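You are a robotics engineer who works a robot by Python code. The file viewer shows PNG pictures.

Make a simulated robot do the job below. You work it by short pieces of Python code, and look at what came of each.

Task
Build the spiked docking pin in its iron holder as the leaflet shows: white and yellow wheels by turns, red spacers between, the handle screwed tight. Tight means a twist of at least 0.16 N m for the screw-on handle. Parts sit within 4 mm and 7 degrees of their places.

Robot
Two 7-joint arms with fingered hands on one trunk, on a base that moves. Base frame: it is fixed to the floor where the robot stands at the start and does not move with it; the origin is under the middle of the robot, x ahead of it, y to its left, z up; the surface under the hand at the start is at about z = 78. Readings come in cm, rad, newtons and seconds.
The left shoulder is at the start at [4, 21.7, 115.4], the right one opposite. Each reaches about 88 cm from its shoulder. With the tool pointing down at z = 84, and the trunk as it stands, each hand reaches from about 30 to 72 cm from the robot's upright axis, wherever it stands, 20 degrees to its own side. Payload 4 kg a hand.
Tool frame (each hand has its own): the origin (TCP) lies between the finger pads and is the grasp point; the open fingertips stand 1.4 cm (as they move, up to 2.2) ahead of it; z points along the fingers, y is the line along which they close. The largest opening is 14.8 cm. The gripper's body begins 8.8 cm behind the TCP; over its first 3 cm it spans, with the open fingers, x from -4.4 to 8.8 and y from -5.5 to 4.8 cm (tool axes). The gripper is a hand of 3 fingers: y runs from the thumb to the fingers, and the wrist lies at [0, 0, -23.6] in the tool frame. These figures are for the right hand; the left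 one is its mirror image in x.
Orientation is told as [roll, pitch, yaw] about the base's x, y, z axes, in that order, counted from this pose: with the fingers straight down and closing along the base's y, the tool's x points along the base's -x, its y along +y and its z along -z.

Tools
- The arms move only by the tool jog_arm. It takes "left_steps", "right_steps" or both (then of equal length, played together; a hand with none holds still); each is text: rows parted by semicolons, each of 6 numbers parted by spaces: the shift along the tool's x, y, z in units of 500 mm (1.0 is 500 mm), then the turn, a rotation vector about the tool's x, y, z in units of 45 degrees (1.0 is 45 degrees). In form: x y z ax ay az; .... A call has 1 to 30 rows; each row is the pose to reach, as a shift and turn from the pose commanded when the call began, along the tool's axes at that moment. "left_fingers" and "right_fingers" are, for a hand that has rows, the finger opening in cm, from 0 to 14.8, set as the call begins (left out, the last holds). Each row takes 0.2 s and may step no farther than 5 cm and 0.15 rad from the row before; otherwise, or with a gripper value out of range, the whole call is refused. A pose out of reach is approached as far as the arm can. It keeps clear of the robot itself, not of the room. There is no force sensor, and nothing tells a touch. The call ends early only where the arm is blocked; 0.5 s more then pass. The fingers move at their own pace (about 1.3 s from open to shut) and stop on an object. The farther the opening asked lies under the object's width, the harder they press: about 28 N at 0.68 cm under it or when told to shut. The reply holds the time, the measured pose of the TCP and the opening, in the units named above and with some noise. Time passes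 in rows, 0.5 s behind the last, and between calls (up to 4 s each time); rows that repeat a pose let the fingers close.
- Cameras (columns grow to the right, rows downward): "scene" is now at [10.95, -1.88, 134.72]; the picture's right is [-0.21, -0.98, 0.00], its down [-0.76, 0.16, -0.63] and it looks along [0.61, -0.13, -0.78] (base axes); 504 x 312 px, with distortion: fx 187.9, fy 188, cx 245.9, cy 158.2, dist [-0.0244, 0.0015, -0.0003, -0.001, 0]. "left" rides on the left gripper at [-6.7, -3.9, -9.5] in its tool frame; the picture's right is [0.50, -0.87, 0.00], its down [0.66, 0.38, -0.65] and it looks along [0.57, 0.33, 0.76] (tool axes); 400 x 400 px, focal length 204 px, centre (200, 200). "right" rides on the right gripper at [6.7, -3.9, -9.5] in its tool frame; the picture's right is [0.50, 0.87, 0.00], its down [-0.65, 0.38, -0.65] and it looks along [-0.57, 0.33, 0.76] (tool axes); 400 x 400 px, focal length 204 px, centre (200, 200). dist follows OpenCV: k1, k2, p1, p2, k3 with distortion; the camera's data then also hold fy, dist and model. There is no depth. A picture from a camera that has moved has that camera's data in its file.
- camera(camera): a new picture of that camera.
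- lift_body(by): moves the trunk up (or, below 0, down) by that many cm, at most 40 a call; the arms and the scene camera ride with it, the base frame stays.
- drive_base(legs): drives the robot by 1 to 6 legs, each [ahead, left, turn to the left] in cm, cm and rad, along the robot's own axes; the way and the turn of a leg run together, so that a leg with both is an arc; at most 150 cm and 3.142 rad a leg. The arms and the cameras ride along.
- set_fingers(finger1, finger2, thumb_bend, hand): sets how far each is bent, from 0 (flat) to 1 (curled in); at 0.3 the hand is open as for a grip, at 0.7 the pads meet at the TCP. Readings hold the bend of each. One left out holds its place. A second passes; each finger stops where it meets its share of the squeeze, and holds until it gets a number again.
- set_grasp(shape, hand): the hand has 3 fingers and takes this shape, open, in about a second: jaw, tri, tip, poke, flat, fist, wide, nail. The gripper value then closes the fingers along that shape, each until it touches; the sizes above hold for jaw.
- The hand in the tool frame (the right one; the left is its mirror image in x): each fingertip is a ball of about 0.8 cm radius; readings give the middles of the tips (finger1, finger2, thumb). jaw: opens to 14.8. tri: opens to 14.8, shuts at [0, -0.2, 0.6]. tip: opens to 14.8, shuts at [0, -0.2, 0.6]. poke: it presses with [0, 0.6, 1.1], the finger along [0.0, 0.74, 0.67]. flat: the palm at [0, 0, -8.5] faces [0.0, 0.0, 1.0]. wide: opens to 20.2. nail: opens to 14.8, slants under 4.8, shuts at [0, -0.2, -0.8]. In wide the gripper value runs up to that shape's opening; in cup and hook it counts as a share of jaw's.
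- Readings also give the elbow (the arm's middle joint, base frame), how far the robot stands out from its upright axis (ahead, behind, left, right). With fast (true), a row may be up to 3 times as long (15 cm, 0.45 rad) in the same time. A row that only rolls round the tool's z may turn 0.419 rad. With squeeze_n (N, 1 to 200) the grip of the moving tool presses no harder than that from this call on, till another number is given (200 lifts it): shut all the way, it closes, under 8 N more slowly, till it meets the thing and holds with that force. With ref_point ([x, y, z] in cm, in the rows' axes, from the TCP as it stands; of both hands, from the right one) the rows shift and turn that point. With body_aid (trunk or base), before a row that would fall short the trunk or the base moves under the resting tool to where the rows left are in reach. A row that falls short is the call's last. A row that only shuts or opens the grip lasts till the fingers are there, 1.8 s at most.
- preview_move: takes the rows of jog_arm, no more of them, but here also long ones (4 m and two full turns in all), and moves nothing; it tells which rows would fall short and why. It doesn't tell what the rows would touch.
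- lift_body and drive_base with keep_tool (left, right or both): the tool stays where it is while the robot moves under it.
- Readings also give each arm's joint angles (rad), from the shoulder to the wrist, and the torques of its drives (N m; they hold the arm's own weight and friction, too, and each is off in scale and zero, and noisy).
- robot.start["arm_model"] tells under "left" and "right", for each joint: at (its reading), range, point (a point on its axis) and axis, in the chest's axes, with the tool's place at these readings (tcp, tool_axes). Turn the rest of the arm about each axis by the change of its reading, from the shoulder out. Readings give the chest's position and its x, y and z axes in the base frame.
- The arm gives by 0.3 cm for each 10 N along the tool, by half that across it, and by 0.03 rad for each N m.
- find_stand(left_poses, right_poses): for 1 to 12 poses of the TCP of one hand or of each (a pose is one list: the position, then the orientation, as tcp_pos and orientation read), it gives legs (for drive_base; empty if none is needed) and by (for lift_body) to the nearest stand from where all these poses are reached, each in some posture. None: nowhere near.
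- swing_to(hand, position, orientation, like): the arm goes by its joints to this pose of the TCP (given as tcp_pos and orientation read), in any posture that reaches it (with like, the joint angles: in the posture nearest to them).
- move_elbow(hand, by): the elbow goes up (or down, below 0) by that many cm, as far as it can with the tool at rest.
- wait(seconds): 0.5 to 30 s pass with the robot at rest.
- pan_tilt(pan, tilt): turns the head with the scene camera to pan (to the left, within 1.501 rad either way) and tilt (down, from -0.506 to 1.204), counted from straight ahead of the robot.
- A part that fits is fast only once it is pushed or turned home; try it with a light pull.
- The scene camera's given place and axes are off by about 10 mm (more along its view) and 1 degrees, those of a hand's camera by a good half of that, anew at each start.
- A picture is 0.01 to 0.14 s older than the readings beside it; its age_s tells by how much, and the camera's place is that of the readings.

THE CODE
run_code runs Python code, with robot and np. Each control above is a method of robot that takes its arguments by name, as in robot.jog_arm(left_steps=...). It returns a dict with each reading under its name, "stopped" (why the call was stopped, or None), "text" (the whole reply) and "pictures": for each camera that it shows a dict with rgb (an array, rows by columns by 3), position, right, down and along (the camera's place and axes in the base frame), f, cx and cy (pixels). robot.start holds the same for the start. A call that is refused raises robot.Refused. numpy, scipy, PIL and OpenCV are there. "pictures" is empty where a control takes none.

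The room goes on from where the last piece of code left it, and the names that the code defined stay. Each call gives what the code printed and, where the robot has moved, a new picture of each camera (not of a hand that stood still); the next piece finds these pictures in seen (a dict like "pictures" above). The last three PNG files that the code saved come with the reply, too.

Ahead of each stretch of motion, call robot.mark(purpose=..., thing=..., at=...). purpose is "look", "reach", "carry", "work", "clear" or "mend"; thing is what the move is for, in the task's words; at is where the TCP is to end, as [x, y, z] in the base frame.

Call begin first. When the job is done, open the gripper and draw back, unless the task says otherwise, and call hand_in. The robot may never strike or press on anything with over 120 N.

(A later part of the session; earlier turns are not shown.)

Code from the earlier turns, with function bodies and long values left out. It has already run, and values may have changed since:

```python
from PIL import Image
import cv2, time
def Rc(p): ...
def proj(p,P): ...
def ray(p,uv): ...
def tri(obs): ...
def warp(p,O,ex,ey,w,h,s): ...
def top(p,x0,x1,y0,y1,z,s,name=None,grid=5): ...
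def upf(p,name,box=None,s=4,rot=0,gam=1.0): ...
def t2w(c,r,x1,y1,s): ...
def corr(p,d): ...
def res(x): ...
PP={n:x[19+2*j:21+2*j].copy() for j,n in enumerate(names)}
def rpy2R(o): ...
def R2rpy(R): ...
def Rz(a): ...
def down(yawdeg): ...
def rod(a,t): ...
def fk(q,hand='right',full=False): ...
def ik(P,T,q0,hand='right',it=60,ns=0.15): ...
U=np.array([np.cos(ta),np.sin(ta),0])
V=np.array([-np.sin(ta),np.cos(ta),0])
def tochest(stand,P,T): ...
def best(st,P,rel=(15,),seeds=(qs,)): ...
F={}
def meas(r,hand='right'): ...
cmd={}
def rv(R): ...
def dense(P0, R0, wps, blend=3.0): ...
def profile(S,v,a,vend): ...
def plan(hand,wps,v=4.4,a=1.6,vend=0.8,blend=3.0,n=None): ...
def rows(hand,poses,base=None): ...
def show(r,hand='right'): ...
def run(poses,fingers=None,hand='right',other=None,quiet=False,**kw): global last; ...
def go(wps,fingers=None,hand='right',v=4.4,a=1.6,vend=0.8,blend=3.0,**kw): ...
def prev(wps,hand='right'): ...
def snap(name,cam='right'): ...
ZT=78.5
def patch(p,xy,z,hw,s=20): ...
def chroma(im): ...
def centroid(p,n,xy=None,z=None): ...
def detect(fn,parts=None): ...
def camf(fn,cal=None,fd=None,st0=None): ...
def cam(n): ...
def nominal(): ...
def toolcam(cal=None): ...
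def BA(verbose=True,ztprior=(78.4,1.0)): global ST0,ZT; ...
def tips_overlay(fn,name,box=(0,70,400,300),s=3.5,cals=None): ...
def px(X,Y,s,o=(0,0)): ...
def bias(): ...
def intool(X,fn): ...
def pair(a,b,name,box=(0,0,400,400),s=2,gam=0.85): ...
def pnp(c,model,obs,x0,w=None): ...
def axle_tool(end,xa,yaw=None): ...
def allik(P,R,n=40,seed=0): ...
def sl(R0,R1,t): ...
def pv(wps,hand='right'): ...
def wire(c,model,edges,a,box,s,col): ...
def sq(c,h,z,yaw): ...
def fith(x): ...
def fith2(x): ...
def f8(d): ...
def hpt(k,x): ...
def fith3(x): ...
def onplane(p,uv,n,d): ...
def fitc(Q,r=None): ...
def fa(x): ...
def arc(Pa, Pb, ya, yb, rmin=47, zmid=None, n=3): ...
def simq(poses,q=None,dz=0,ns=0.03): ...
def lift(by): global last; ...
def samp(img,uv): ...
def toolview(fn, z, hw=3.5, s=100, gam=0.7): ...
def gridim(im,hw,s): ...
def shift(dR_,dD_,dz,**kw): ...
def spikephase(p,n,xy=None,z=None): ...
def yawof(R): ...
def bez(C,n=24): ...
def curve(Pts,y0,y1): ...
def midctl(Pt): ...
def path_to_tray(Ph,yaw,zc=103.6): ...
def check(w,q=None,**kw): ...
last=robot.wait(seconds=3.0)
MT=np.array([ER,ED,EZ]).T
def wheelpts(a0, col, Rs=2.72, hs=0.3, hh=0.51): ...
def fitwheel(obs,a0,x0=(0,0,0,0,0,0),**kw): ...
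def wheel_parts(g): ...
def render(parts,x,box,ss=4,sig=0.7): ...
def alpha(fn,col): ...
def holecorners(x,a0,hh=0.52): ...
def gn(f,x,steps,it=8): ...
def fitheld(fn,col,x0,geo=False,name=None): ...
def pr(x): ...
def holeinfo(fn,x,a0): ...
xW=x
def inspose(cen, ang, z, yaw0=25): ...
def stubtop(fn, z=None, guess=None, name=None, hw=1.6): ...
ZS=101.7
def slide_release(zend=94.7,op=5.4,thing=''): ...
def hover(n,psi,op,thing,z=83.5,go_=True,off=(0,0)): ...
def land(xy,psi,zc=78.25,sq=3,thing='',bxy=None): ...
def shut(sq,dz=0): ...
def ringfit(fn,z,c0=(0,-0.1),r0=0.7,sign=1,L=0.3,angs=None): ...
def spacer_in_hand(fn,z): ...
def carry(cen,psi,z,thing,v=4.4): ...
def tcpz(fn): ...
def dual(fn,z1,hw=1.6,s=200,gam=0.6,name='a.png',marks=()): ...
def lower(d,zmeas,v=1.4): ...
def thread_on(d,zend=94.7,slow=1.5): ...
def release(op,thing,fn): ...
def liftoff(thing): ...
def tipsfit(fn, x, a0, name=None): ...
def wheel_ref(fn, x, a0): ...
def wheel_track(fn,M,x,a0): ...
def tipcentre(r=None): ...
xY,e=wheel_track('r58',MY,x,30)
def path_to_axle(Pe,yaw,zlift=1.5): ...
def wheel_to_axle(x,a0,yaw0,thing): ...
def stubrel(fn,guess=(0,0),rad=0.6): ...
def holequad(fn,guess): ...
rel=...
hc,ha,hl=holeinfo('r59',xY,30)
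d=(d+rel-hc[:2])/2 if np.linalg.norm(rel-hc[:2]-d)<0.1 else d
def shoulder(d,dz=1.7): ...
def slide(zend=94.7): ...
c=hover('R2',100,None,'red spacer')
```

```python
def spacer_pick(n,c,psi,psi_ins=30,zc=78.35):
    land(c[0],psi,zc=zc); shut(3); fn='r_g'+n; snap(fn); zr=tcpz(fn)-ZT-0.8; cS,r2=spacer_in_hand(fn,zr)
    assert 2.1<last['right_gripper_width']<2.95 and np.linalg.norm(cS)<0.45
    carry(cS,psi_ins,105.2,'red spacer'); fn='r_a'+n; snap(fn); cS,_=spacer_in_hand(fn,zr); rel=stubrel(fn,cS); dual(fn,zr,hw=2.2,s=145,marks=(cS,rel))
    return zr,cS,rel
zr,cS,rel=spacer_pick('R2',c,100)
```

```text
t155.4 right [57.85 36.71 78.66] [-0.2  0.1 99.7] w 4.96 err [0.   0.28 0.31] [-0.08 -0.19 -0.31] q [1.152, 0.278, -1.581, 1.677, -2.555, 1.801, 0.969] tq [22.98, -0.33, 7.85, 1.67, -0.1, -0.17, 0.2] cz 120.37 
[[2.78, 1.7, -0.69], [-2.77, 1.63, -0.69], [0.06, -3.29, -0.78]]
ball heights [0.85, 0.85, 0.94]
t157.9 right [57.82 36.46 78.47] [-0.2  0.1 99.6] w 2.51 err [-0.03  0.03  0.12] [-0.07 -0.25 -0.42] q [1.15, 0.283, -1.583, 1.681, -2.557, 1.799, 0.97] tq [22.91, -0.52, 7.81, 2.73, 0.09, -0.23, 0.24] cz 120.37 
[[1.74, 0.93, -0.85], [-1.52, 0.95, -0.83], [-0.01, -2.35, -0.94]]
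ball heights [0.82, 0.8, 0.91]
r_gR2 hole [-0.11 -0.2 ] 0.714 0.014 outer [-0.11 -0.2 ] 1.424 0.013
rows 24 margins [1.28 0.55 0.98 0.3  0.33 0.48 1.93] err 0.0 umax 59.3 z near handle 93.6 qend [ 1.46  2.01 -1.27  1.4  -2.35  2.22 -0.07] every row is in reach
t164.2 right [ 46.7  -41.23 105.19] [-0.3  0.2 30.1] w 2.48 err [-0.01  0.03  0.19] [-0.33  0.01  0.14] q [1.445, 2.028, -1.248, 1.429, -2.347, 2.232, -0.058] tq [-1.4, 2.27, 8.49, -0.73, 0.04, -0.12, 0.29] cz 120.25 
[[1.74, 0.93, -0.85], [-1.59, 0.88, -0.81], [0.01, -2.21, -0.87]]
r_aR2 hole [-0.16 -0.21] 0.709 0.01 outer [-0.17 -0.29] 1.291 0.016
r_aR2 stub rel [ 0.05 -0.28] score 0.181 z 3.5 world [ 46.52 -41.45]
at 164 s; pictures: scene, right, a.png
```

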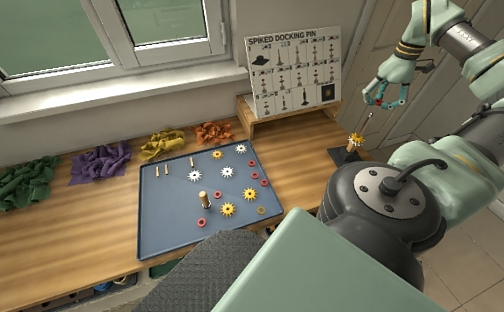

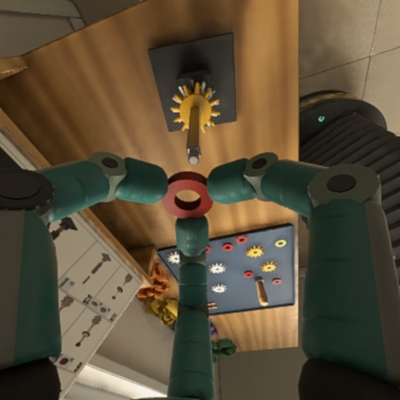

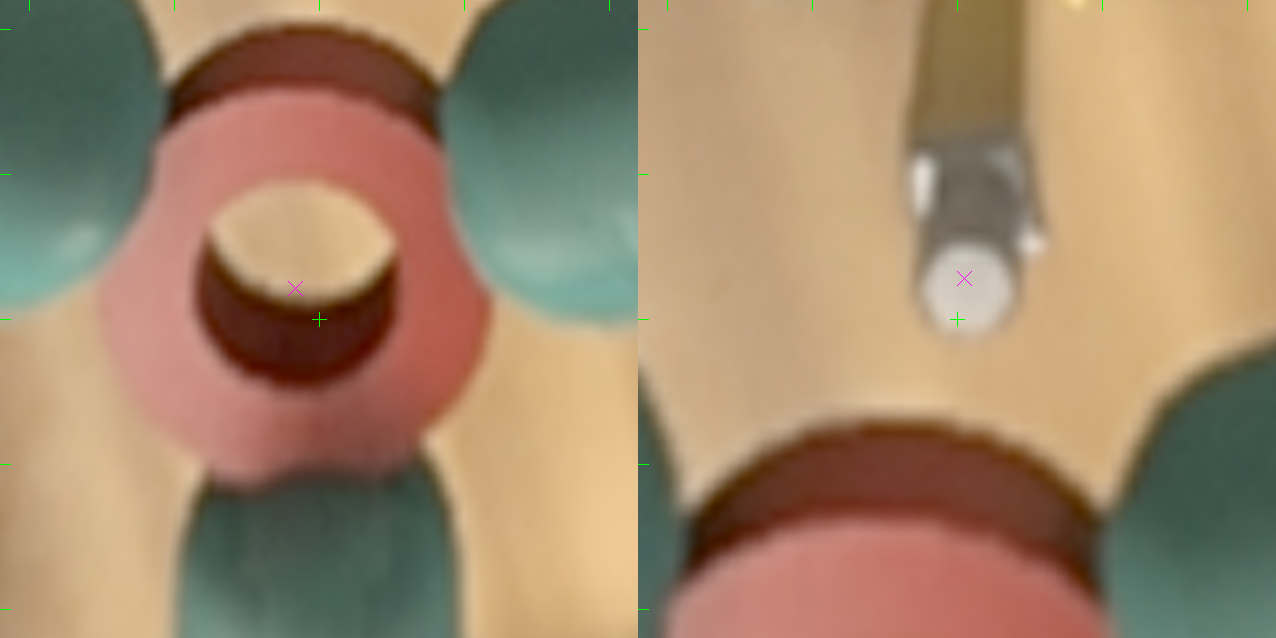

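```python
def spacer_on(d,zend=94.7):
    P0,R0_=cmd['right']; Pn=shift(d[0],d[1],0); z0=P0[2]
    zs=[z0-0.5,z0-1.5,z0-2.7,z0-3.7,100.85,100.5,100.15,99.8]; zs=[z for z in zs if z>zend+0.1]
    if zs[-1]-zend>0.45: zs+=list(zs[-1]-profile(zs[-1]-zend,1.3,0.6,0.4))
    else: zs.append(zend)
    fr=[0.5,0.9]+[1]*30
    run([(np.r_[P0[:2]+(Pn-P0)[:2]*f,z],R0_) for z,f in zip(zs,fr)]); print(last['right_fingertips'])
def spacer_done(n,zr,cS,op=4.95,zend=94.7):
    fn='r_d'+n; snap(fn); c2,r2=spacer_in_hand(fn,zr); a=np.array(upf(F[fn],'b.png',(100,40,290,330),3,gam=0.7))
    assert abs(last['right_tcp_pos'][2]-zend-0.2)<0.25 and last['right_gripper_width']>2.1 and np.linalg.norm(c2-cS)<0.25
    release(op,'red spacer','r_f'+n); b=np.array(upf(F['r_f'+n],'b.png',(100,40,290,330),3,gam=0.7)); Image.fromarray(np.hstack([a,b])).save('b.png')
spacer_on(rel+[0,0.06]-cS); spacer_done('R2',zr,cS)
STUB=np.array([46.6,-41.4])
c=hover('W2',142.4,None,'white wheel',z=84.5); print(spikephase(cam('r_hW2'),'W2',c[0]))
```

```text
t167.5 right [ 46.47 -40.98  94.95] [ 0.  -0.2 30. ] w 2.52 err [-0.06  0.18  0.25] [ 0.11 -0.2   0.02] q [1.74, 2.059, -1.67, 1.47, -2.293, 1.962, 0.099] tq [-2.06, -2.83, 8.57, 0.6, 0.06, -0.29, 0.31] cz 120.45 
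[[1.73, 0.89, -0.92], [-1.65, 0.89, -0.97], [0.01, -2.21, -0.87]]
r_dR2 hole [-0.16 -0.19] 0.731 0.019 outer [-0.04 -0.22] 1.394 0.059
opening 4.91
rows 22 margins [1.26 0.52 0.92 0.6  0.47 0.62 2.63] err 0.0 umax 65.4 z near handle None qend [ 1.23  0.7  -1.42  1.54 -2.39  1.8  -0.37] every row is in reach
t174.2 right [72.52 17.48 84.71] [-1.00e-01  0.00e+00  1.42e+02] w 4.91 err [-0.03  0.27  0.21] [ 0.05 -0.04 -0.36] q [1.227, 0.717, -1.408, 1.576, -2.4, 1.813, -0.349] tq [24.8, 1.87, 8.55, 0.62, 0.14, -0.21, 0.22] cz 120.54 
[[2.8, 1.64, -0.74], [-2.77, 1.61, -0.7], [-0.03, -3.32, -0.66]]
W2 [72.5460623  17.21076941] (array([72.33701892, 16.99887757]), np.float64(78.84773619627086), np.float64(2.537755853547292))
(np.float64(7.277221121407744), np.float64(0.04379347172135374))
at 174 s; pictures: scene, right, b.png, a.png
```

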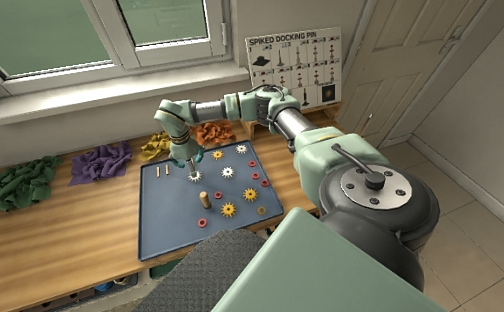

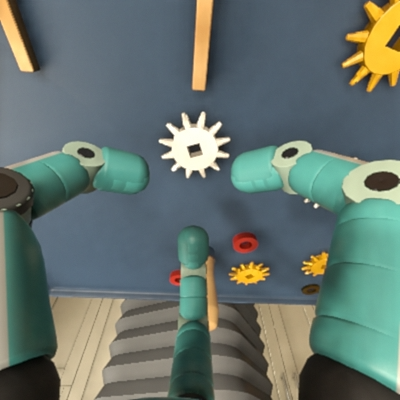

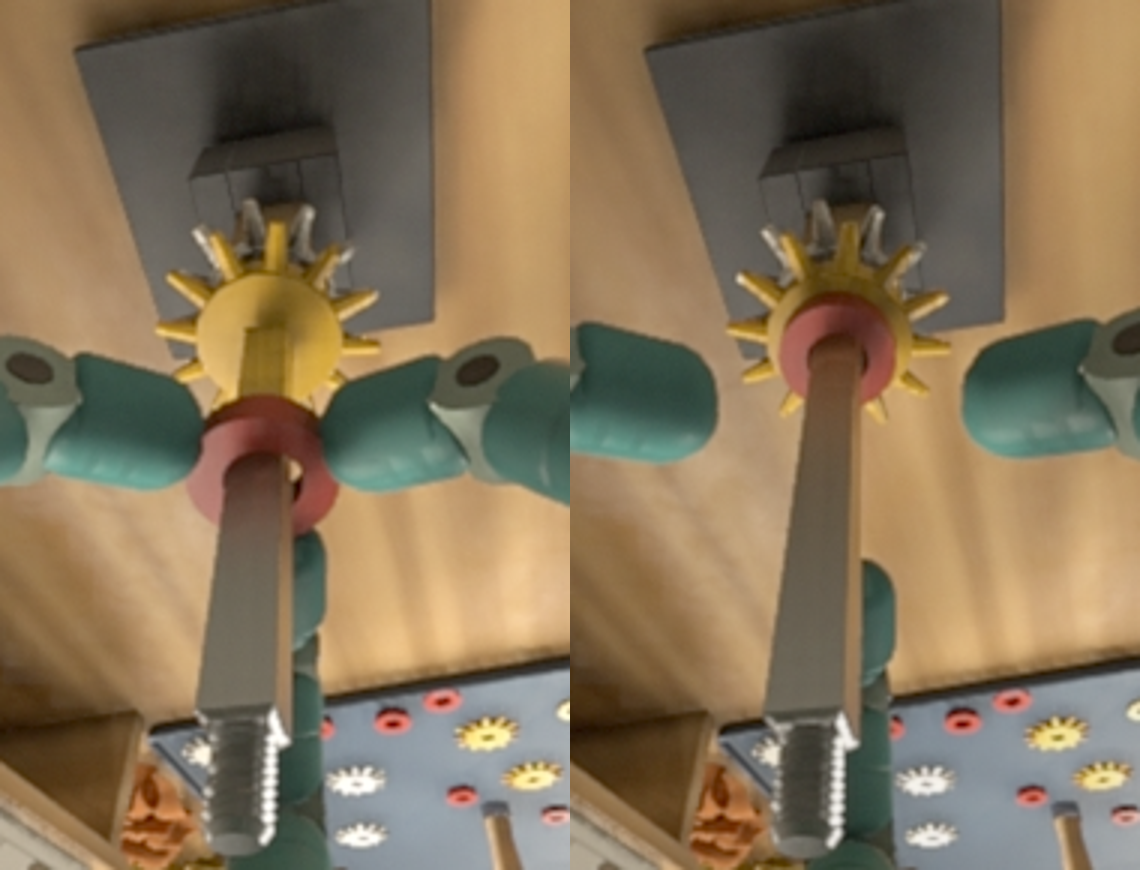

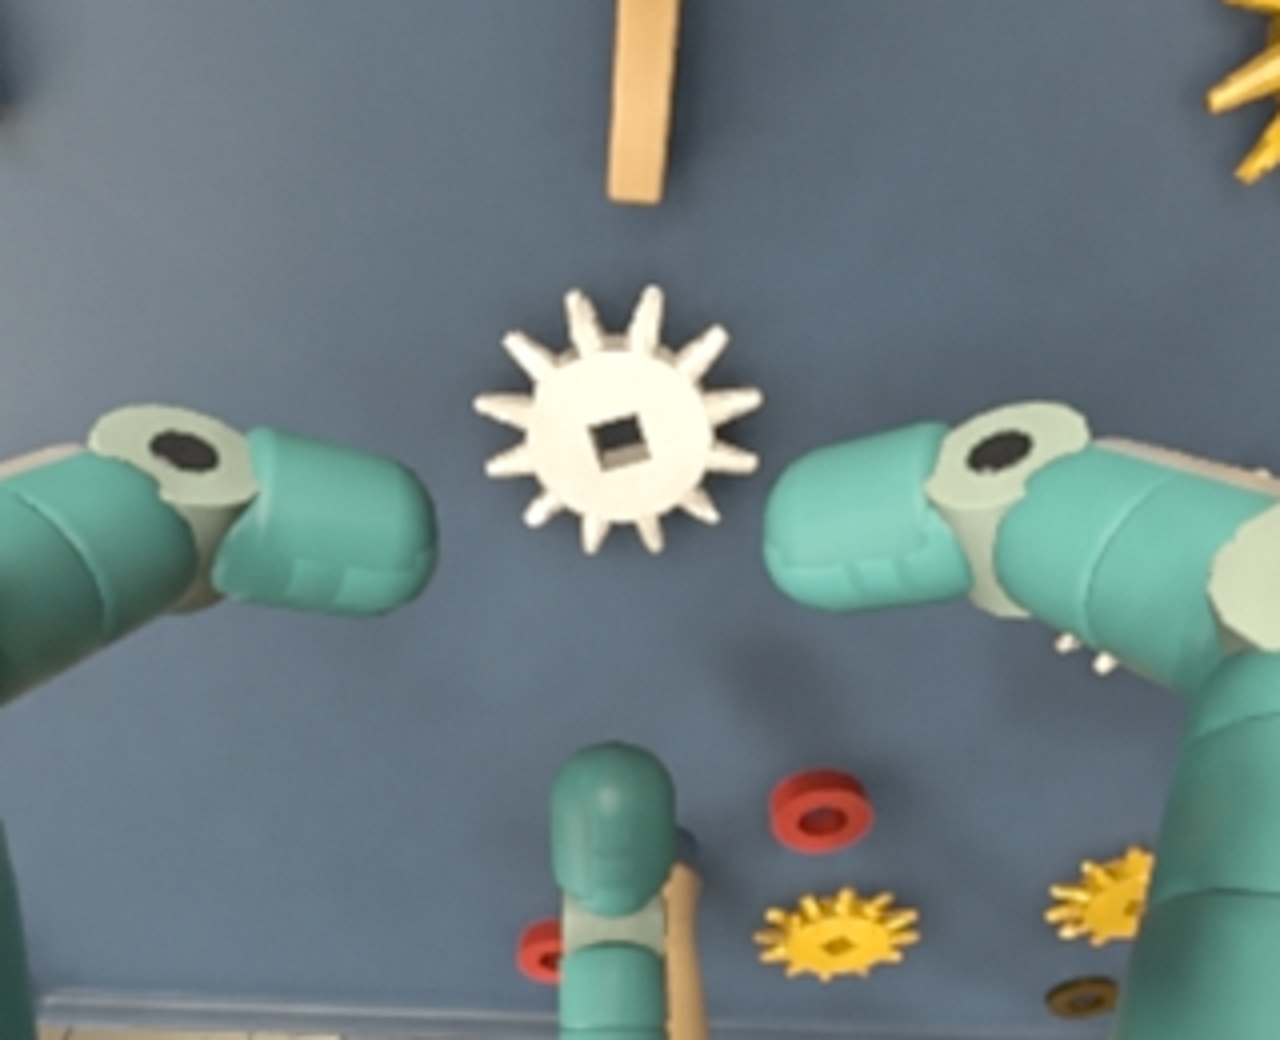

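```python
def relpart(fn,n):
    p=cam(fn); c=centroid(p,n); uv=proj(p,np.r_[c[0],c[1]]); P,R=meas(F[fn]['read']); tc=toolcam()
    v=R@ray(tc,uv); o=R@tc['position']; t=(c[1]-tcpz(fn)-o[2])/v[2]; rel=(o+t*v)[:2]
    print(n,'rel',np.round(rel,2),'via world',np.round(c[0]-P[:2],2)); return rel
def land(rel,psi,zc=78.25):
    Pg=np.r_[cmd['right'][0][:2]+rel,zc]; dy=yawof(cmd['right'][1])-yawof(meas(last)[1])
    go([(Pg+[0,0,2.0],down(psi+0.5*dy)),(Pg,None)],v=1.8,a=0.7,vend=0.2,blend=1); print(last['right_fingertips'])
    print('ball heights',[round(float(last['right_tcp_pos'][2]-t[2]-ZT),2) for t in last['right_fingertips']])
def wheel_pick(n,psi,a0,rel=None,zc=78.28):
    col=n[0]; thing={'W':'white wheel','Y':'yellow wheel'}[col]
    land(relpart('r_h'+n,n) if rel is None else rel,psi,zc); fn='r_l'+n; snap(fn); z=tcpz(fn)-ZT-0.7
    x=fitheld(fn,col,[0,0,z,0,0,0],geo=True); print('on tray',pr(x)); upf(F[fn],'a.png',(125,130,255,240),5.5)
    assert max(abs(x[0]),abs(x[1]))<0.27 and last['right_tcp_pos'][2]<78.78
    M=wheel_ref(fn,x,a0); shut(1.5); liftoff(thing); f2='r_u'+n; snap(f2); pair(fn,f2,'a.png',(125,130,255,240),5.5,gam=1.0)
    tcn=tipcentre(); x2,e=wheel_track(f2,M,fitheld(f2,col,[tcn[0],tcn[1],-0.1,0,0,0]),a0); print('held',pr(x2),e,tcn,holeinfo(f2,x2,a0))
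    return x2
xW=wheel_pick('W2',142.3,-15)
```

```text
W2 rel [-0.1  -0.13] via world [-0.18 -0.48]
t175.7 right [72.43 17.13 78.56] [ 1.000e-01 -1.000e-01  1.426e+02] w 4.9 err [-0.02  0.05  0.28] [-0.01  0.08  0.07] q [1.119, 0.686, -1.414, 1.489, -2.423, 1.688, -0.342] tq [22.89, 1.72, 7.62, 1.15, 0.04, -0.31, 0.41] cz 120.54 
[[2.81, 1.64, -0.8], [-2.77, 1.61, -0.7], [-0.03, -3.32, -0.66]]
ball heights [0.86, 0.76, 0.72]
on tray [-0.13 -0.07 -0.61] [0.  0.  0.4]
t176.5 right [72.41 17.14 78.57] [-1.000e-01  1.000e-01  1.426e+02] w 4.0 err [-0.04  0.06  0.29] [ 0.01 -0.08  0.07] q [1.119, 0.686, -1.414, 1.489, -2.423, 1.688, -0.342] tq [23.35, 2.06, 6.81, 1.23, 0.07, -0.23, 0.28] cz 120.55 
[[2.51, 1.42, -0.72], [-2.5, 1.38, -0.71], [-0.02, -3.0, -0.76]]
ball heights [0.79, 0.78, 0.83]
t178.1 right [72.35 17.05 81.75] [ 1.000e-01 -1.000e-01  1.426e+02] w 3.43 err [-0.1  -0.03  0.27] [-0.01  0.08  0.07] q [1.176, 0.707, -1.419, 1.539, -2.405, 1.745, -0.346] tq [25.02, 2.28, 8.03, 0.91, 0.05, -0.2, 0.31] cz 120.51 
[[2.2, 0.91, -0.49], [-2.35, 0.93, -0.46], [0.0, -3.37, -0.69]]
held [-0.3  -0.2  -0.16] [ 1.2 -3.1  0.3] 0.32 [-0.47 -0.21 -0.55] (array([-0.31560251, -0.19980111, -0.15589358]), np.float64(-14.77056682339346), array([1.01661736, 0.99432226, 1.00362791, 0.99078983]))
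at 178 s; pictures: scene, right, a.png
```

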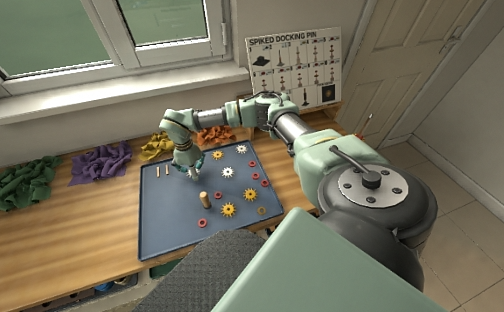

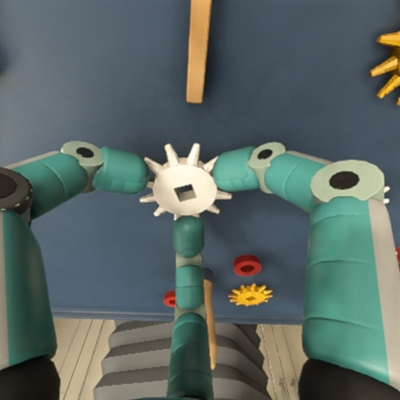

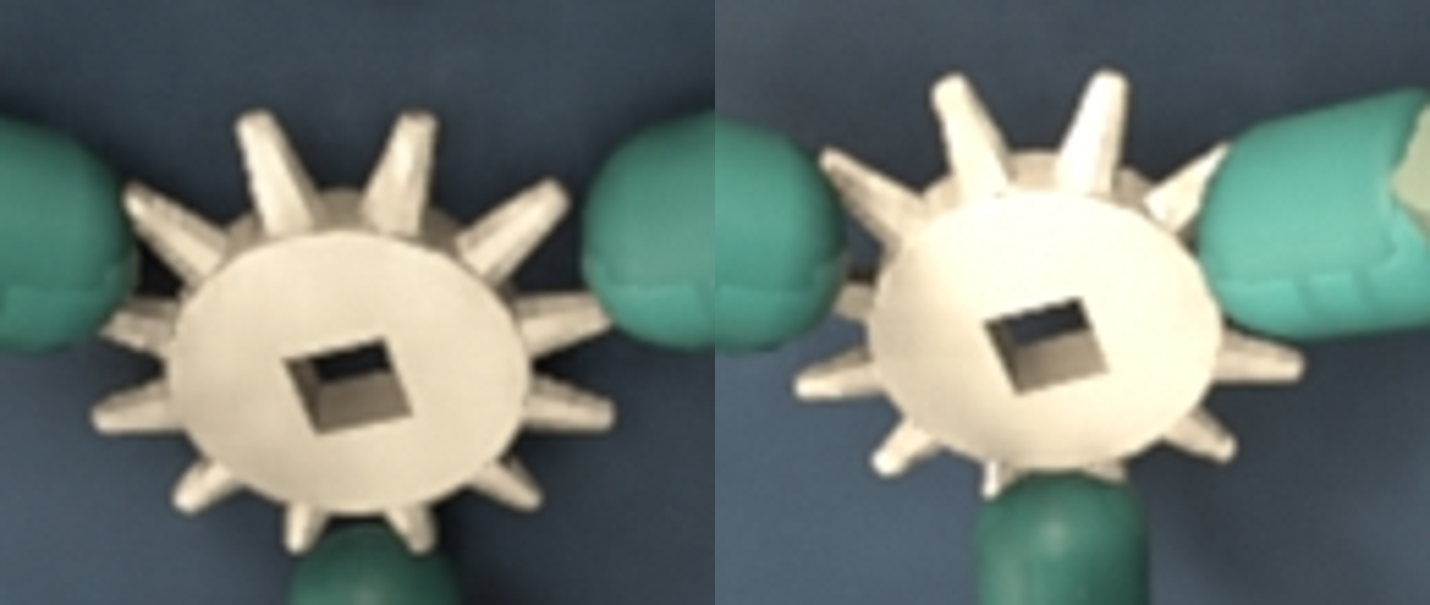

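```python
def wheel_over(n,x,a0,yaw0=25):
    wheel_to_axle(x,a0,yaw0,{'W':'white wheel','Y':'yellow wheel'}[n[0]]); fn='r_a'+n; snap(fn)
    hc,ha,hl=holeinfo(fn,x,a0); print('hole',np.round(hc,2),round(ha,1),np.round(hl,2)); rel=stubrel(fn,x[:2])+[0,0.07]; dual(fn,x[2],hw=2.2,s=145,marks=(hc,rel)); return hc,rel
hc,rel=wheel_over('W2',xW,-15)
```

```text
psi 23.742076216572286
rows 21 margins [1.36 0.55 1.14 0.59 0.39 0.41 2.66] err 0.0 umax 65.1 z near handle None qend [ 1.45  2.02 -1.2   1.4  -2.41  2.32 -0.02] every row is in reach
t183.5 right [ 46.51 -41.19 107.17] [ 0.2  0.3 24. ] w 3.07 err [-0.01 -0.06  0.17] [0.04 0.33 0.26] q [1.4, 2.026, -1.182, 1.405, -2.365, 2.286, 0.002] tq [-1.35, 3.29, 7.72, -0.79, 0.08, -0.3, 0.29] cz 120.69 
[[2.2, 0.71, -0.21], [-2.23, 0.76, -0.27], [-0.02, -3.39, -0.65]]
hole [-0.38 -0.18 -0.16] -15.7 [0.95 0.48 0.95 0.51]
r_aW2 stub rel [ 0.15 -0.46] score 0.081 z 5.42 world [ 46.12 -41.47]
at 184 s; pictures: scene, right, a.png
```

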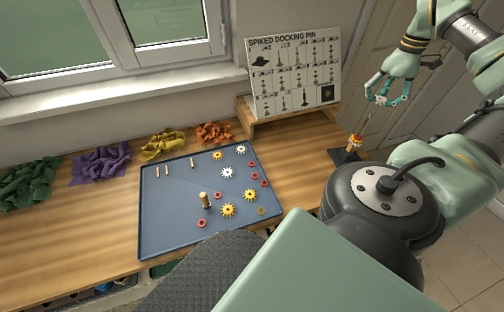

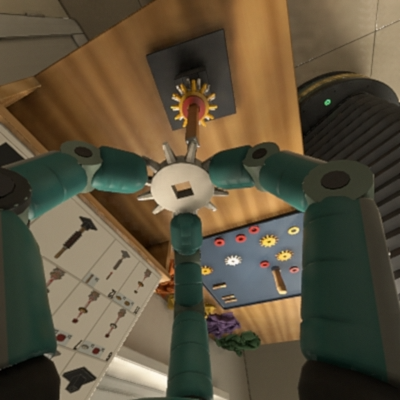

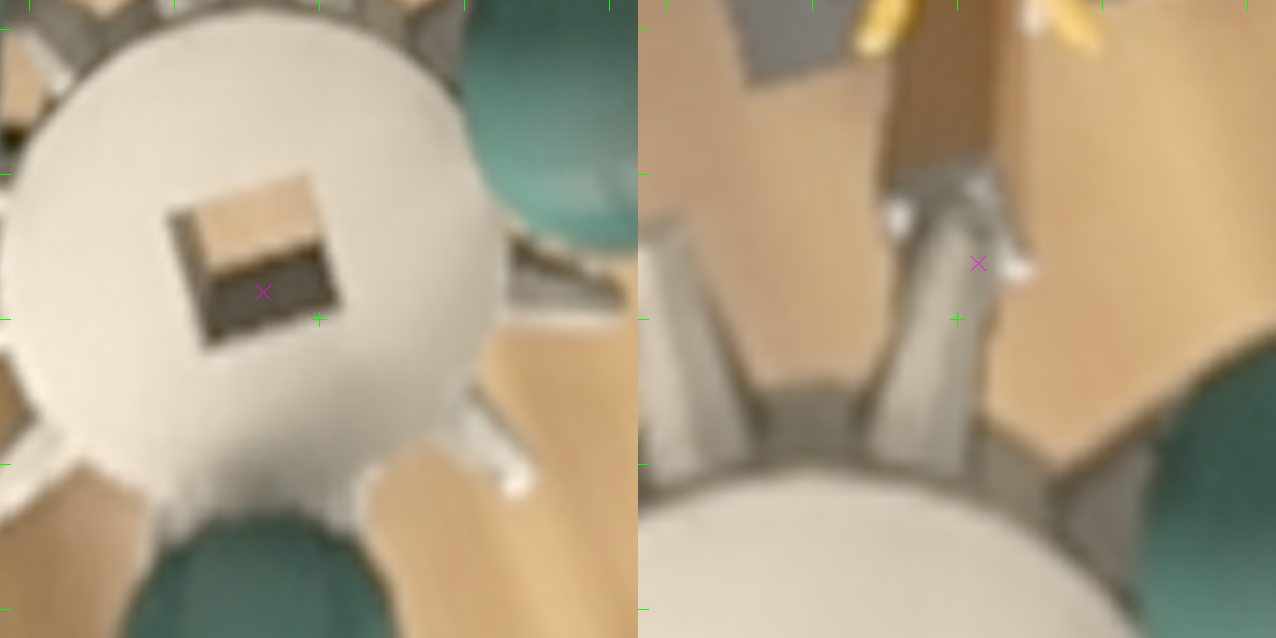

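```python
def stubviews(fs,hw=1.5,s=200):
    Image.fromarray(np.hstack([gridim(toolview(f,tcpz(f)-ZS,hw,s,0.7),hw,s) for f in fs])).save('a.png')
stubviews(['r45','r_aW2'])
```

```text
at 184 s; pictures: a.png
```

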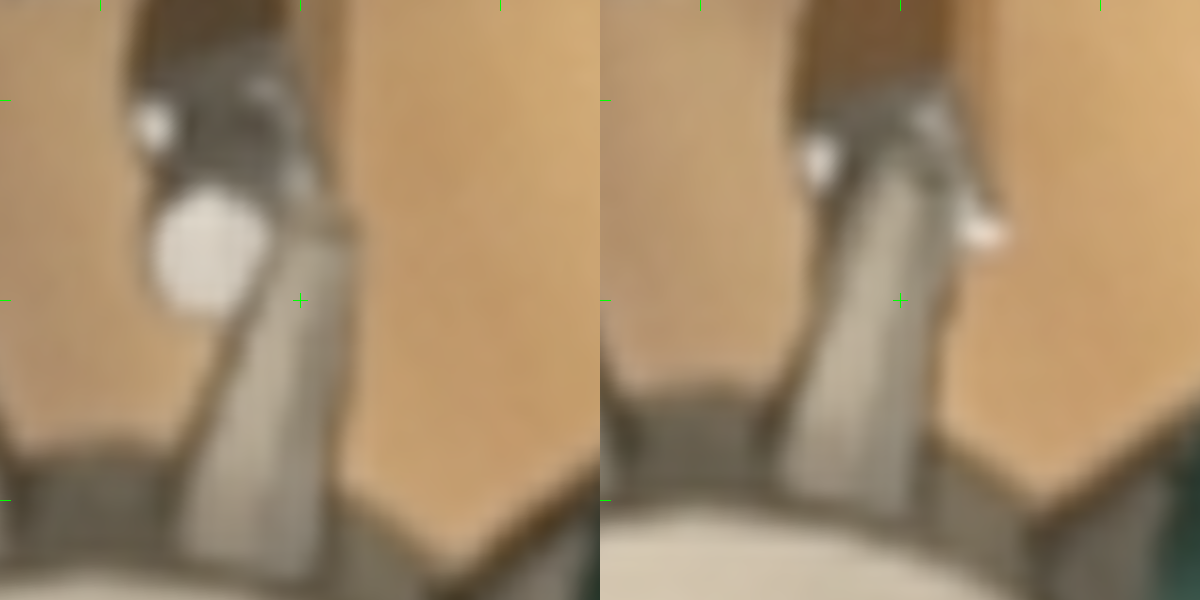

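```python
lower((0.34,0.25),101.9); snap('r_bW2'); dual('r_bW2',-0.06); print(last['right_fingertips'])
```

```text
t186.2 right [ 46.32 -40.67 102.07] [ 0.1  0.2 23.9] w 3.07 err [-0.08  0.06  0.37] [0.04 0.2  0.15] q [1.555, 2.046, -1.386, 1.475, -2.337, 2.168, 0.108] tq [-2.56, -0.82, 8.22, -0.39, 0.06, -0.16, 0.27] cz 120.16 
[[2.2, 0.71, -0.21], [-2.23, 0.76, -0.27], [-0.02, -3.39, -0.65]]
at 186 s; pictures: scene, right, a.png
```

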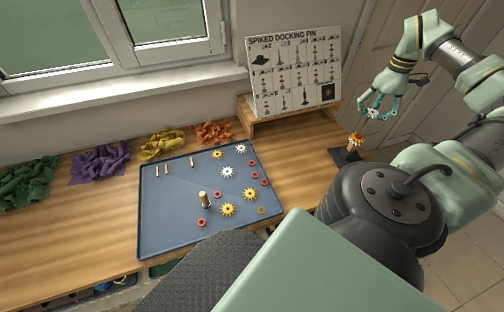

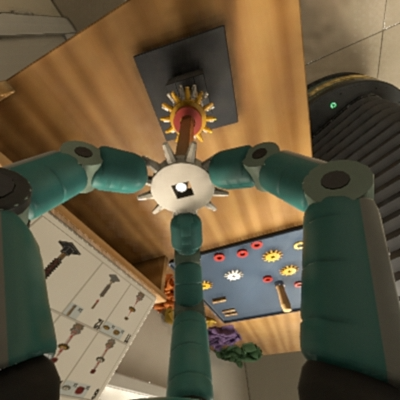

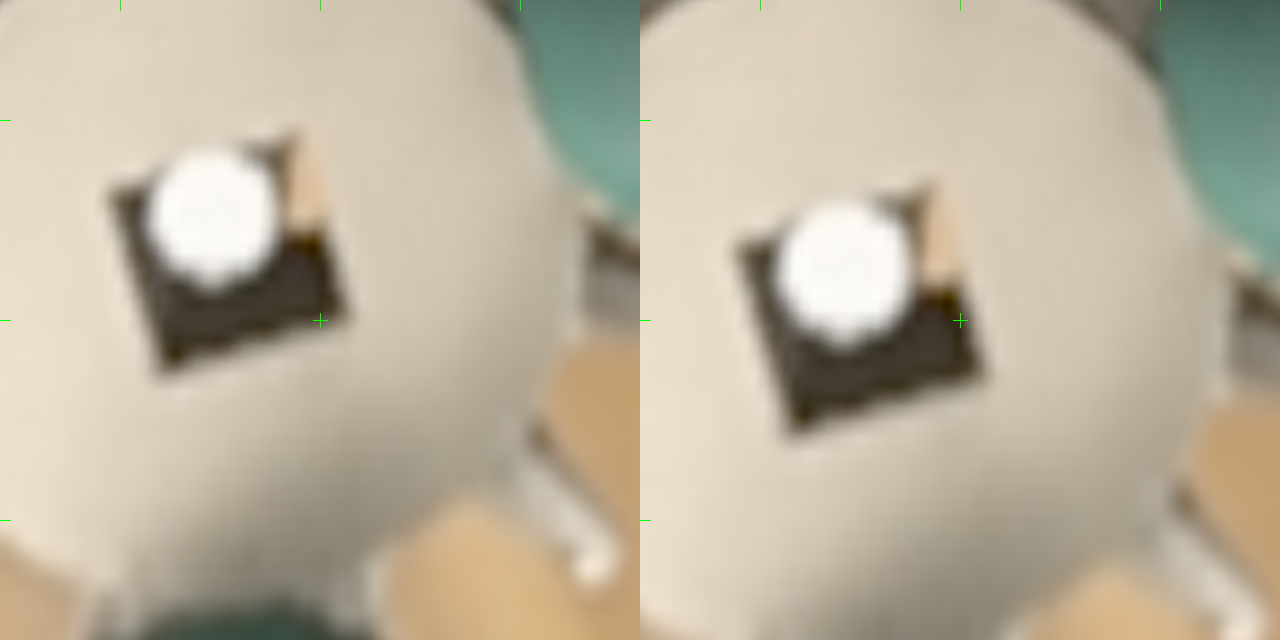

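```python
shoulder((-0.11,0.05),1.9); snap('r_cW2'); dual('r_cW2',-0.06,hw=3.2,s=100)
```

```text
t188.0 right [ 46.55 -40.56  99.97] [ 0.1  0.2 23.9] w 3.07 err [0.03 0.19 0.17] [0.04 0.2  0.15] q [1.599, 2.046, -1.459, 1.48, -2.32, 2.112, 0.143] tq [-1.77, -0.5, 7.91, -0.17, 0.13, -0.24, 0.26] cz 120.16 
[[2.2, 0.71, -0.21], [-2.23, 0.76, -0.27], [-0.02, -3.39, -0.65]]
at 188 s; pictures: scene, right, a.png
```

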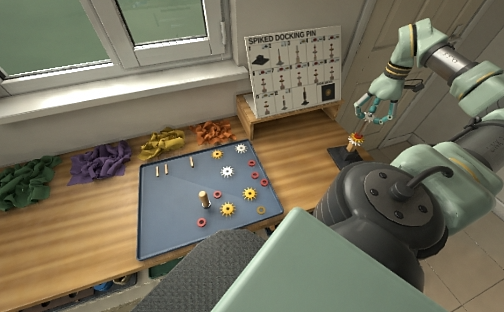

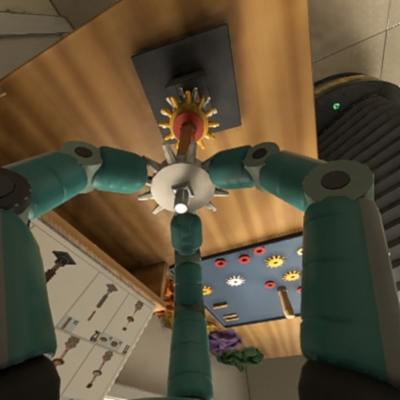

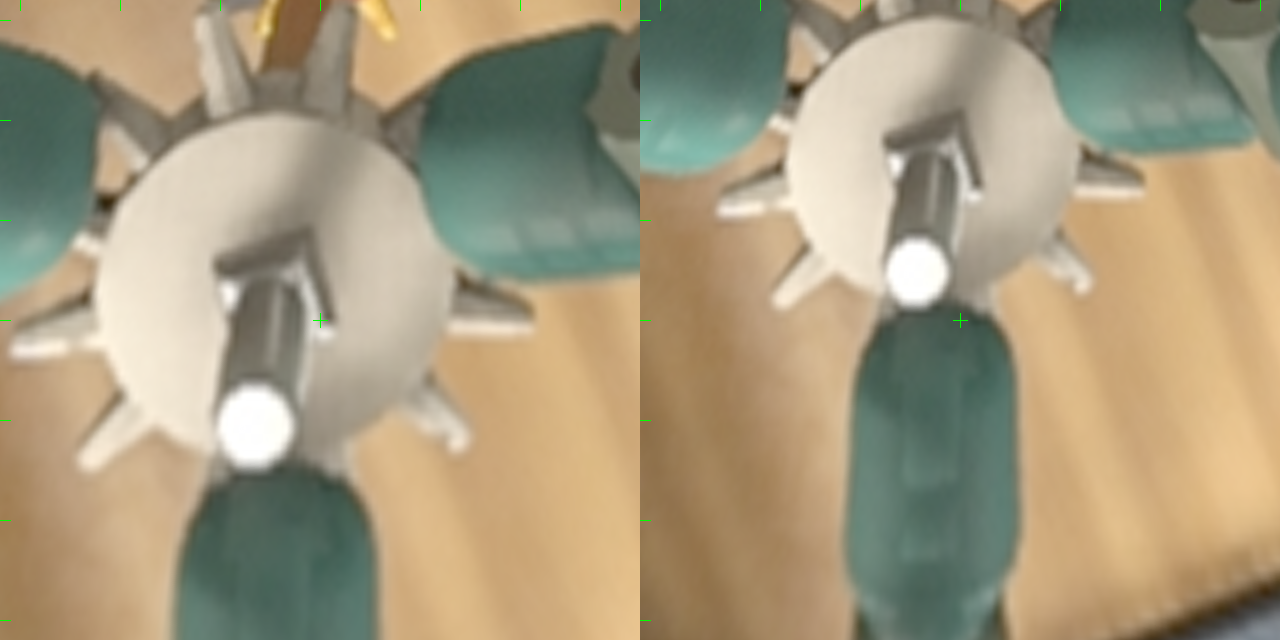

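```python
slide(); release(4.95,'white wheel','r_fW2'); upf(F['r_fW2'],'b.png',(100,40,290,330),3,gam=0.7)
STUB=np.array([46.62,-41.25])
ims=[]
for f in ('r1','r5','r13','r_fW2','s1','r_hW2'):
    p=cam(f); c_=proj(p,np.array([57.9,18.2,82.5])); d=np.linalg.norm(np.array([57.9,18.2,82.5])-p['position']); h=int(p['f']*8/d)+4
    box=(int(c_[0])-h,int(c_[1])-h,int(c_[0])+h,int(c_[1])+h); s=420/(2*h); a=np.array(upf(F[f],'a.png',box,s,gam=0.8))[:419,:419].copy()
    for z,rr in ((78.5,1.4),(86.5,1.2)):
        an=np.linspace(0,6.28,40); uv=(proj(p,np.c_[57.9+rr*np.cos(an),18.2+rr*np.sin(an),np.full(40,z)])+0.5-box[:2])*s; cv2.polylines(a,[np.int32(uv*16)],True,(0,255,0),1,cv2.LINE_AA,4)
    ims.append(a); print(f,box,s)
Image.fromarray(np.vstack([np.hstack(ims[:3]),np.hstack(ims[3:])])).save('a.png')
```

```text
t189.9 right [ 46.51 -40.64  94.88] [ 0.1  0.2 23.9] w 3.07 err [-0.01  0.11  0.18] [0.04 0.2  0.15] q [1.744, 2.058, -1.667, 1.482, -2.309, 1.983, 0.209] tq [-1.54, -2.99, 8.89, 0.25, 0.05, -0.19, 0.32] cz 120.17 
[[2.2, 0.71, -0.21], [-2.23, 0.76, -0.27], [-0.02, -3.39, -0.65]]
opening 4.89
r1 (223, 73, 329, 179) 3.9622641509433962
r5 (312, 126, 436, 250) 3.3870967741935485
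r13 (119, 237, 179, 297) 7.0
r_fW2 (264, 291, 318, 345) 7.777777777777778
s1 (175, 165, 231, 221) 7.5
r_hW2 (134, 213, 274, 353) 3.0
at 191 s; pictures: scene, right, b.png, a.png
```

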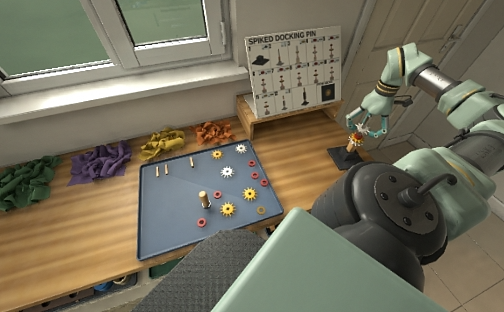

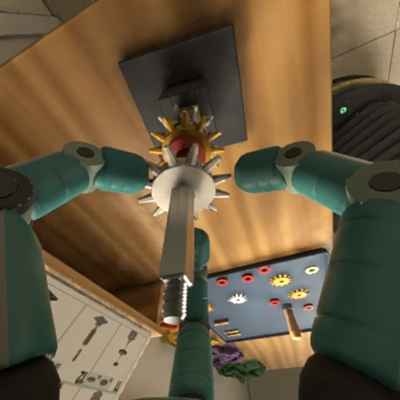

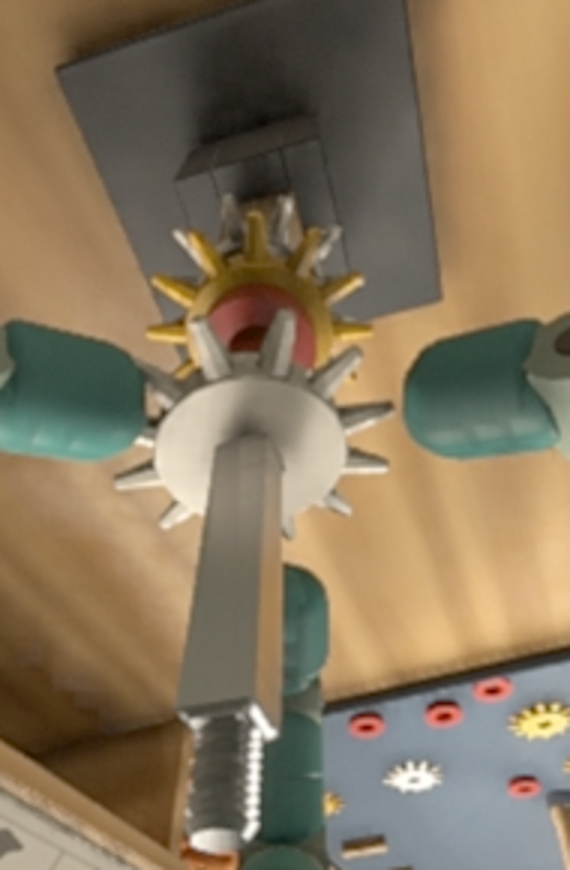

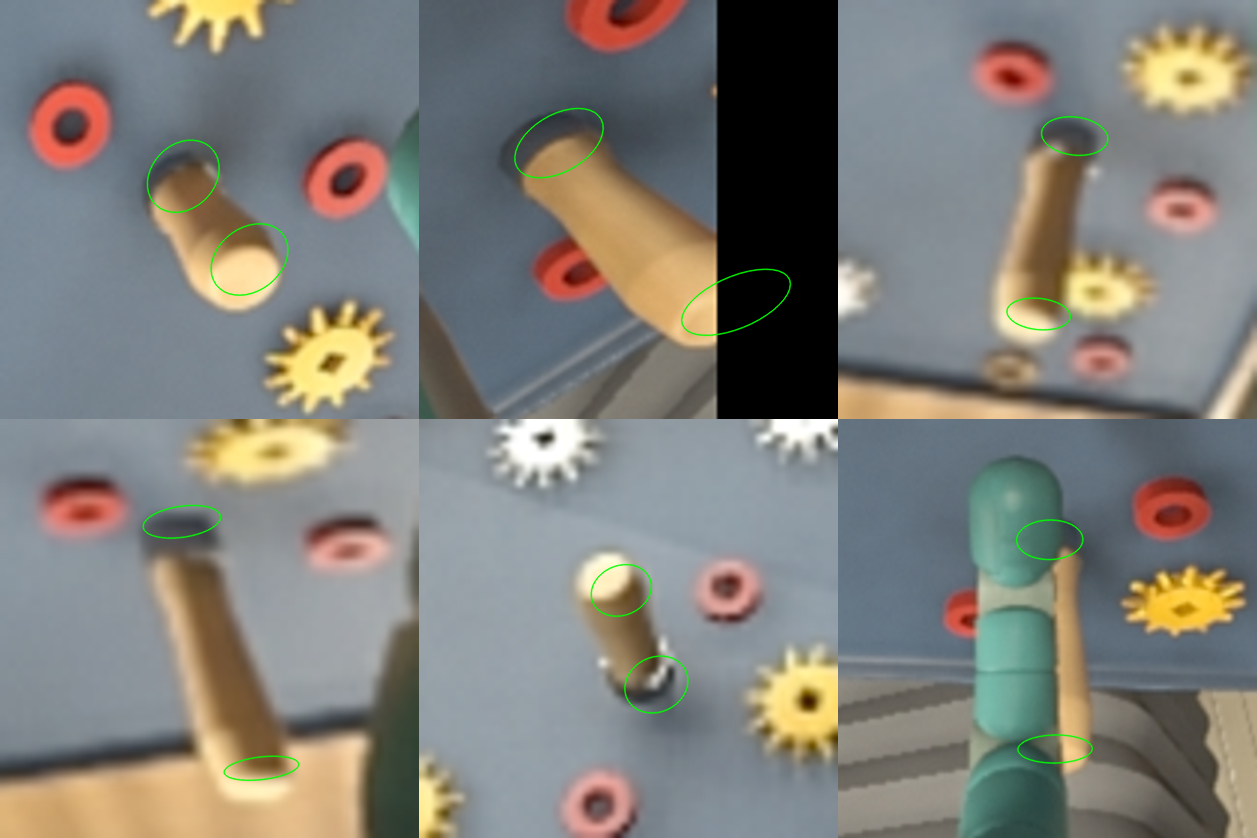

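```python
release(6.5,'white wheel','r_gW2')
pair('r_fW2','r_gW2','a.png',(60,60,340,300),2.5)
upf(robot.camera(camera='scene')['pictures']['scene'],'b.png',None,2.5)
```

```text
opening 6.37
at 192 s; pictures: scene, right, a.png, b.png
```

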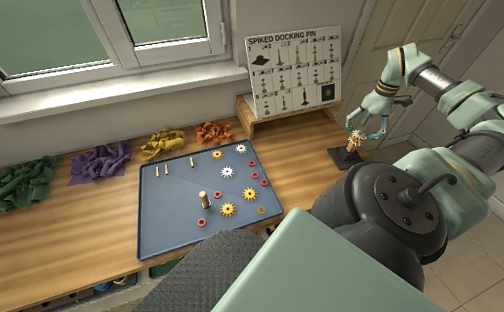

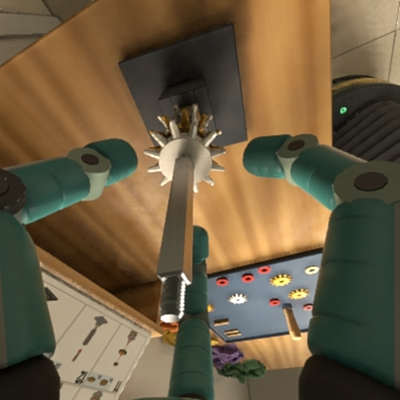

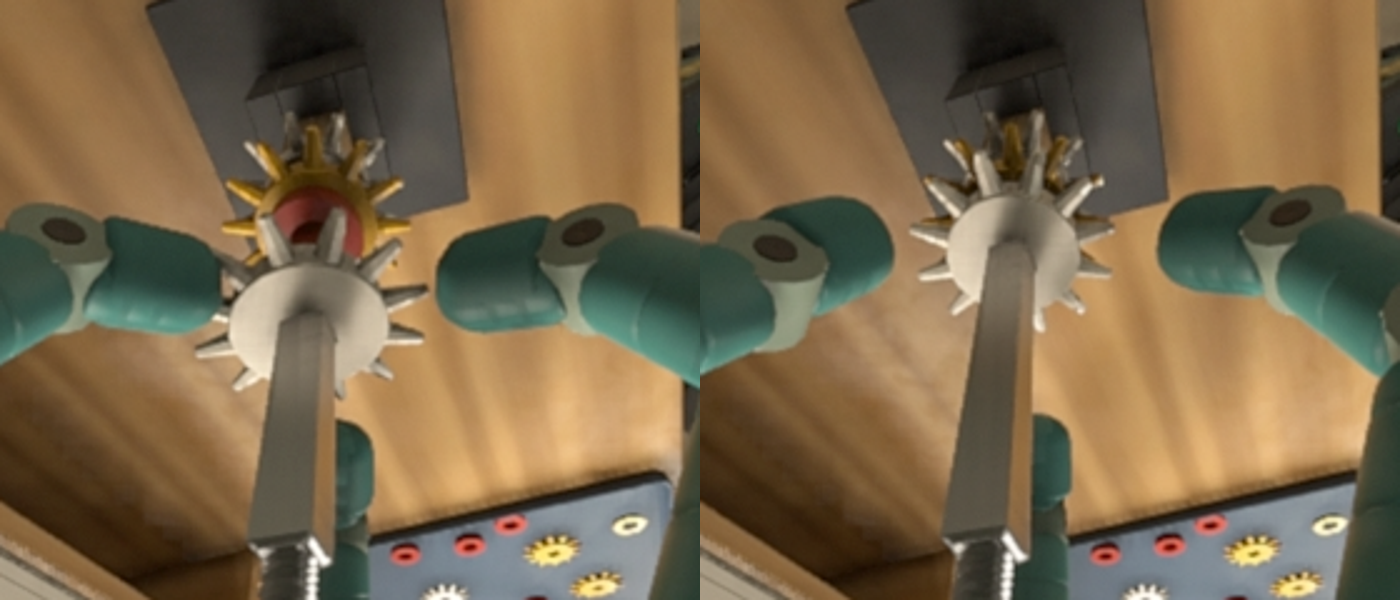

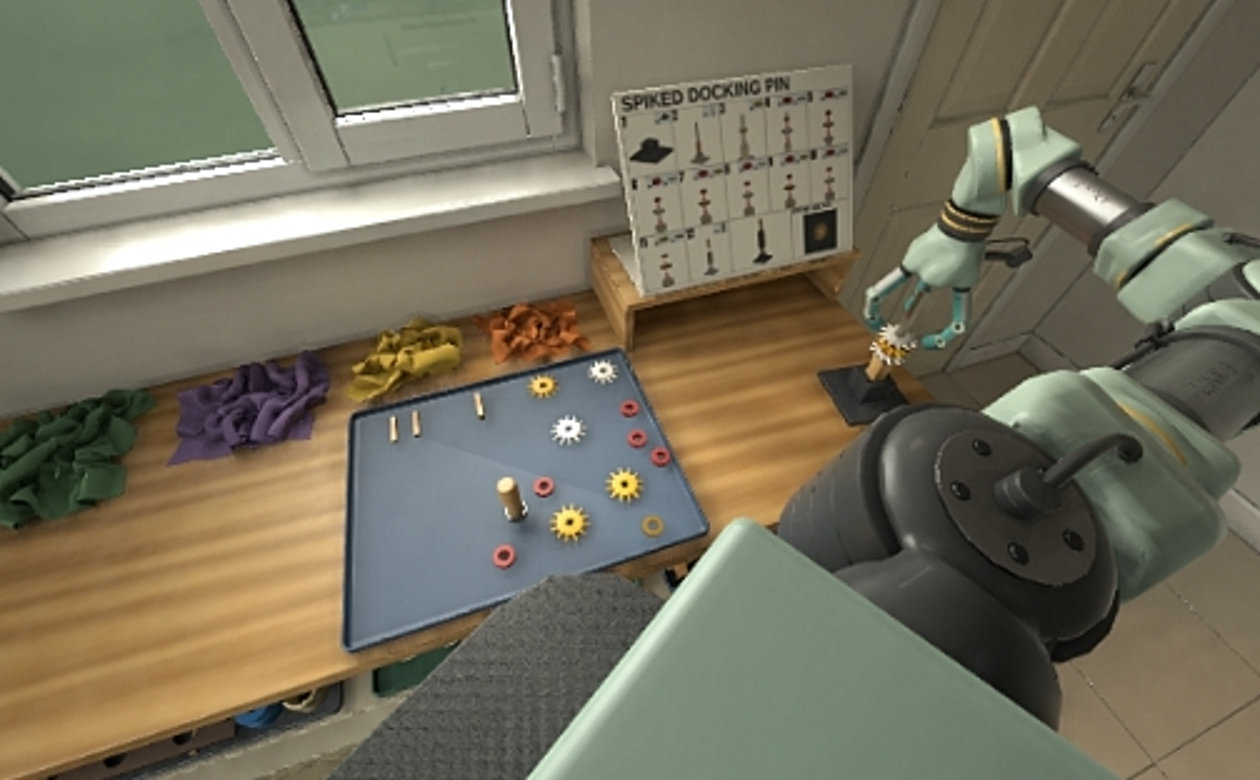

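```python
print(list(F.keys()))
def topuv(p,u0,u1,v0,v1,z,s,name=None):
    O=np.r_[u1*U[:2]+v1*V[:2],z]
    im=warp(p,O,-np.r_[V[:2],0],-np.r_[U[:2],0],v1-v0,u1-u0,s).copy()
    for u in np.arange(np.ceil(u0/2)*2,u1,2):
        r=int((u1-u)*s); cv2.line(im,(0,r),(8,r),(0,255,0),1); cv2.putText(im,'%g'%u,(10,r+4),0,0.35,(0,255,0),1)
    for v in np.arange(np.ceil(v0/2)*2,v1,2):
        c=int((v1-v)*s); cv2.line(im,(c,0),(c,8),(0,255,0),1); cv2.putText(im,'%g'%v,(c-8,20),0,0.35,(0,255,0),1)
    if name: Image.fromarray(im).save(name)
    return im
snap('s_n1','scene')
topuv(cam('s_n1'),38,82,2,42,ZT+0.3,22,'a.png')
for n in ['R3','R4','R5','R6','R7','Y2','Y3','Y4','W3','W4','B2']: print(n,np.round([PP[n]@U[:2],PP[n]@V[:2]],2),np.round(PP[n],2))
```

```text
['s0', 'r0', 'l0', 's1', 'r1', 'l1', 'r2', 's2', 'r3', 'r4', 'r5', 'r6', 'r7', 'r8', 'r9', 'r10', 'r11', 'r12', 'r13', 'r14', 'r15', 'r16', 'r17', 'r18', 'r19', 'r20', 'r21', 'r22', 'r23', 'r24', 'r25', 'r26', 'r27', 'r28', 'r29', 'r30', 'r31', 'r32', 'r33', 'r34', 'r35', 'r36', 'r37', 'r38', 'r39', 'r40', 'r41', 'r42', 'r43', 'r44', 'r45', 'r46', 'r47', 'r48', 'r49', 'r_hR1', 'r50', 'r51', 'r52', 'r53', 'r54', 'r55', 'r_hY1', 'r56', 'r57', 'r58', 'r59', 'r60', 'r61', 'r62', 'r_hR2', 'r_gR2', 'r_aR2', 'r_dR2', 'r_fR2', 'r_hW2', 'r_lW2', 'r_uW2', 'r_aW2', 'r_bW2', 'r_cW2', 'r_fW2', 'r_gW2']
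R3 [47.16 33.62] [53.36 22.52]
R4 [55.54 26.1 ] [59.89 13.36]
R5 [54.5   8.04] [54.94 -4.04]
R6 [58.85 10.15] [59.65 -2.93]
R7 [64.97  9.17] [65.41 -5.22]
Y2 [48.77 24.08] [52.85 12.86]
Y3 [51.85 14.77] [53.82  3.1 ]
Y4 [74.76 21.51] [77.65  4.69]
W3 [64.38 19.84] [67.16  5.32]
W4 [74.56 10.64] [75.09 -5.88]
B2 [44.56 13.38] [46.4   3.33]
at 192 s; pictures: a.png
```

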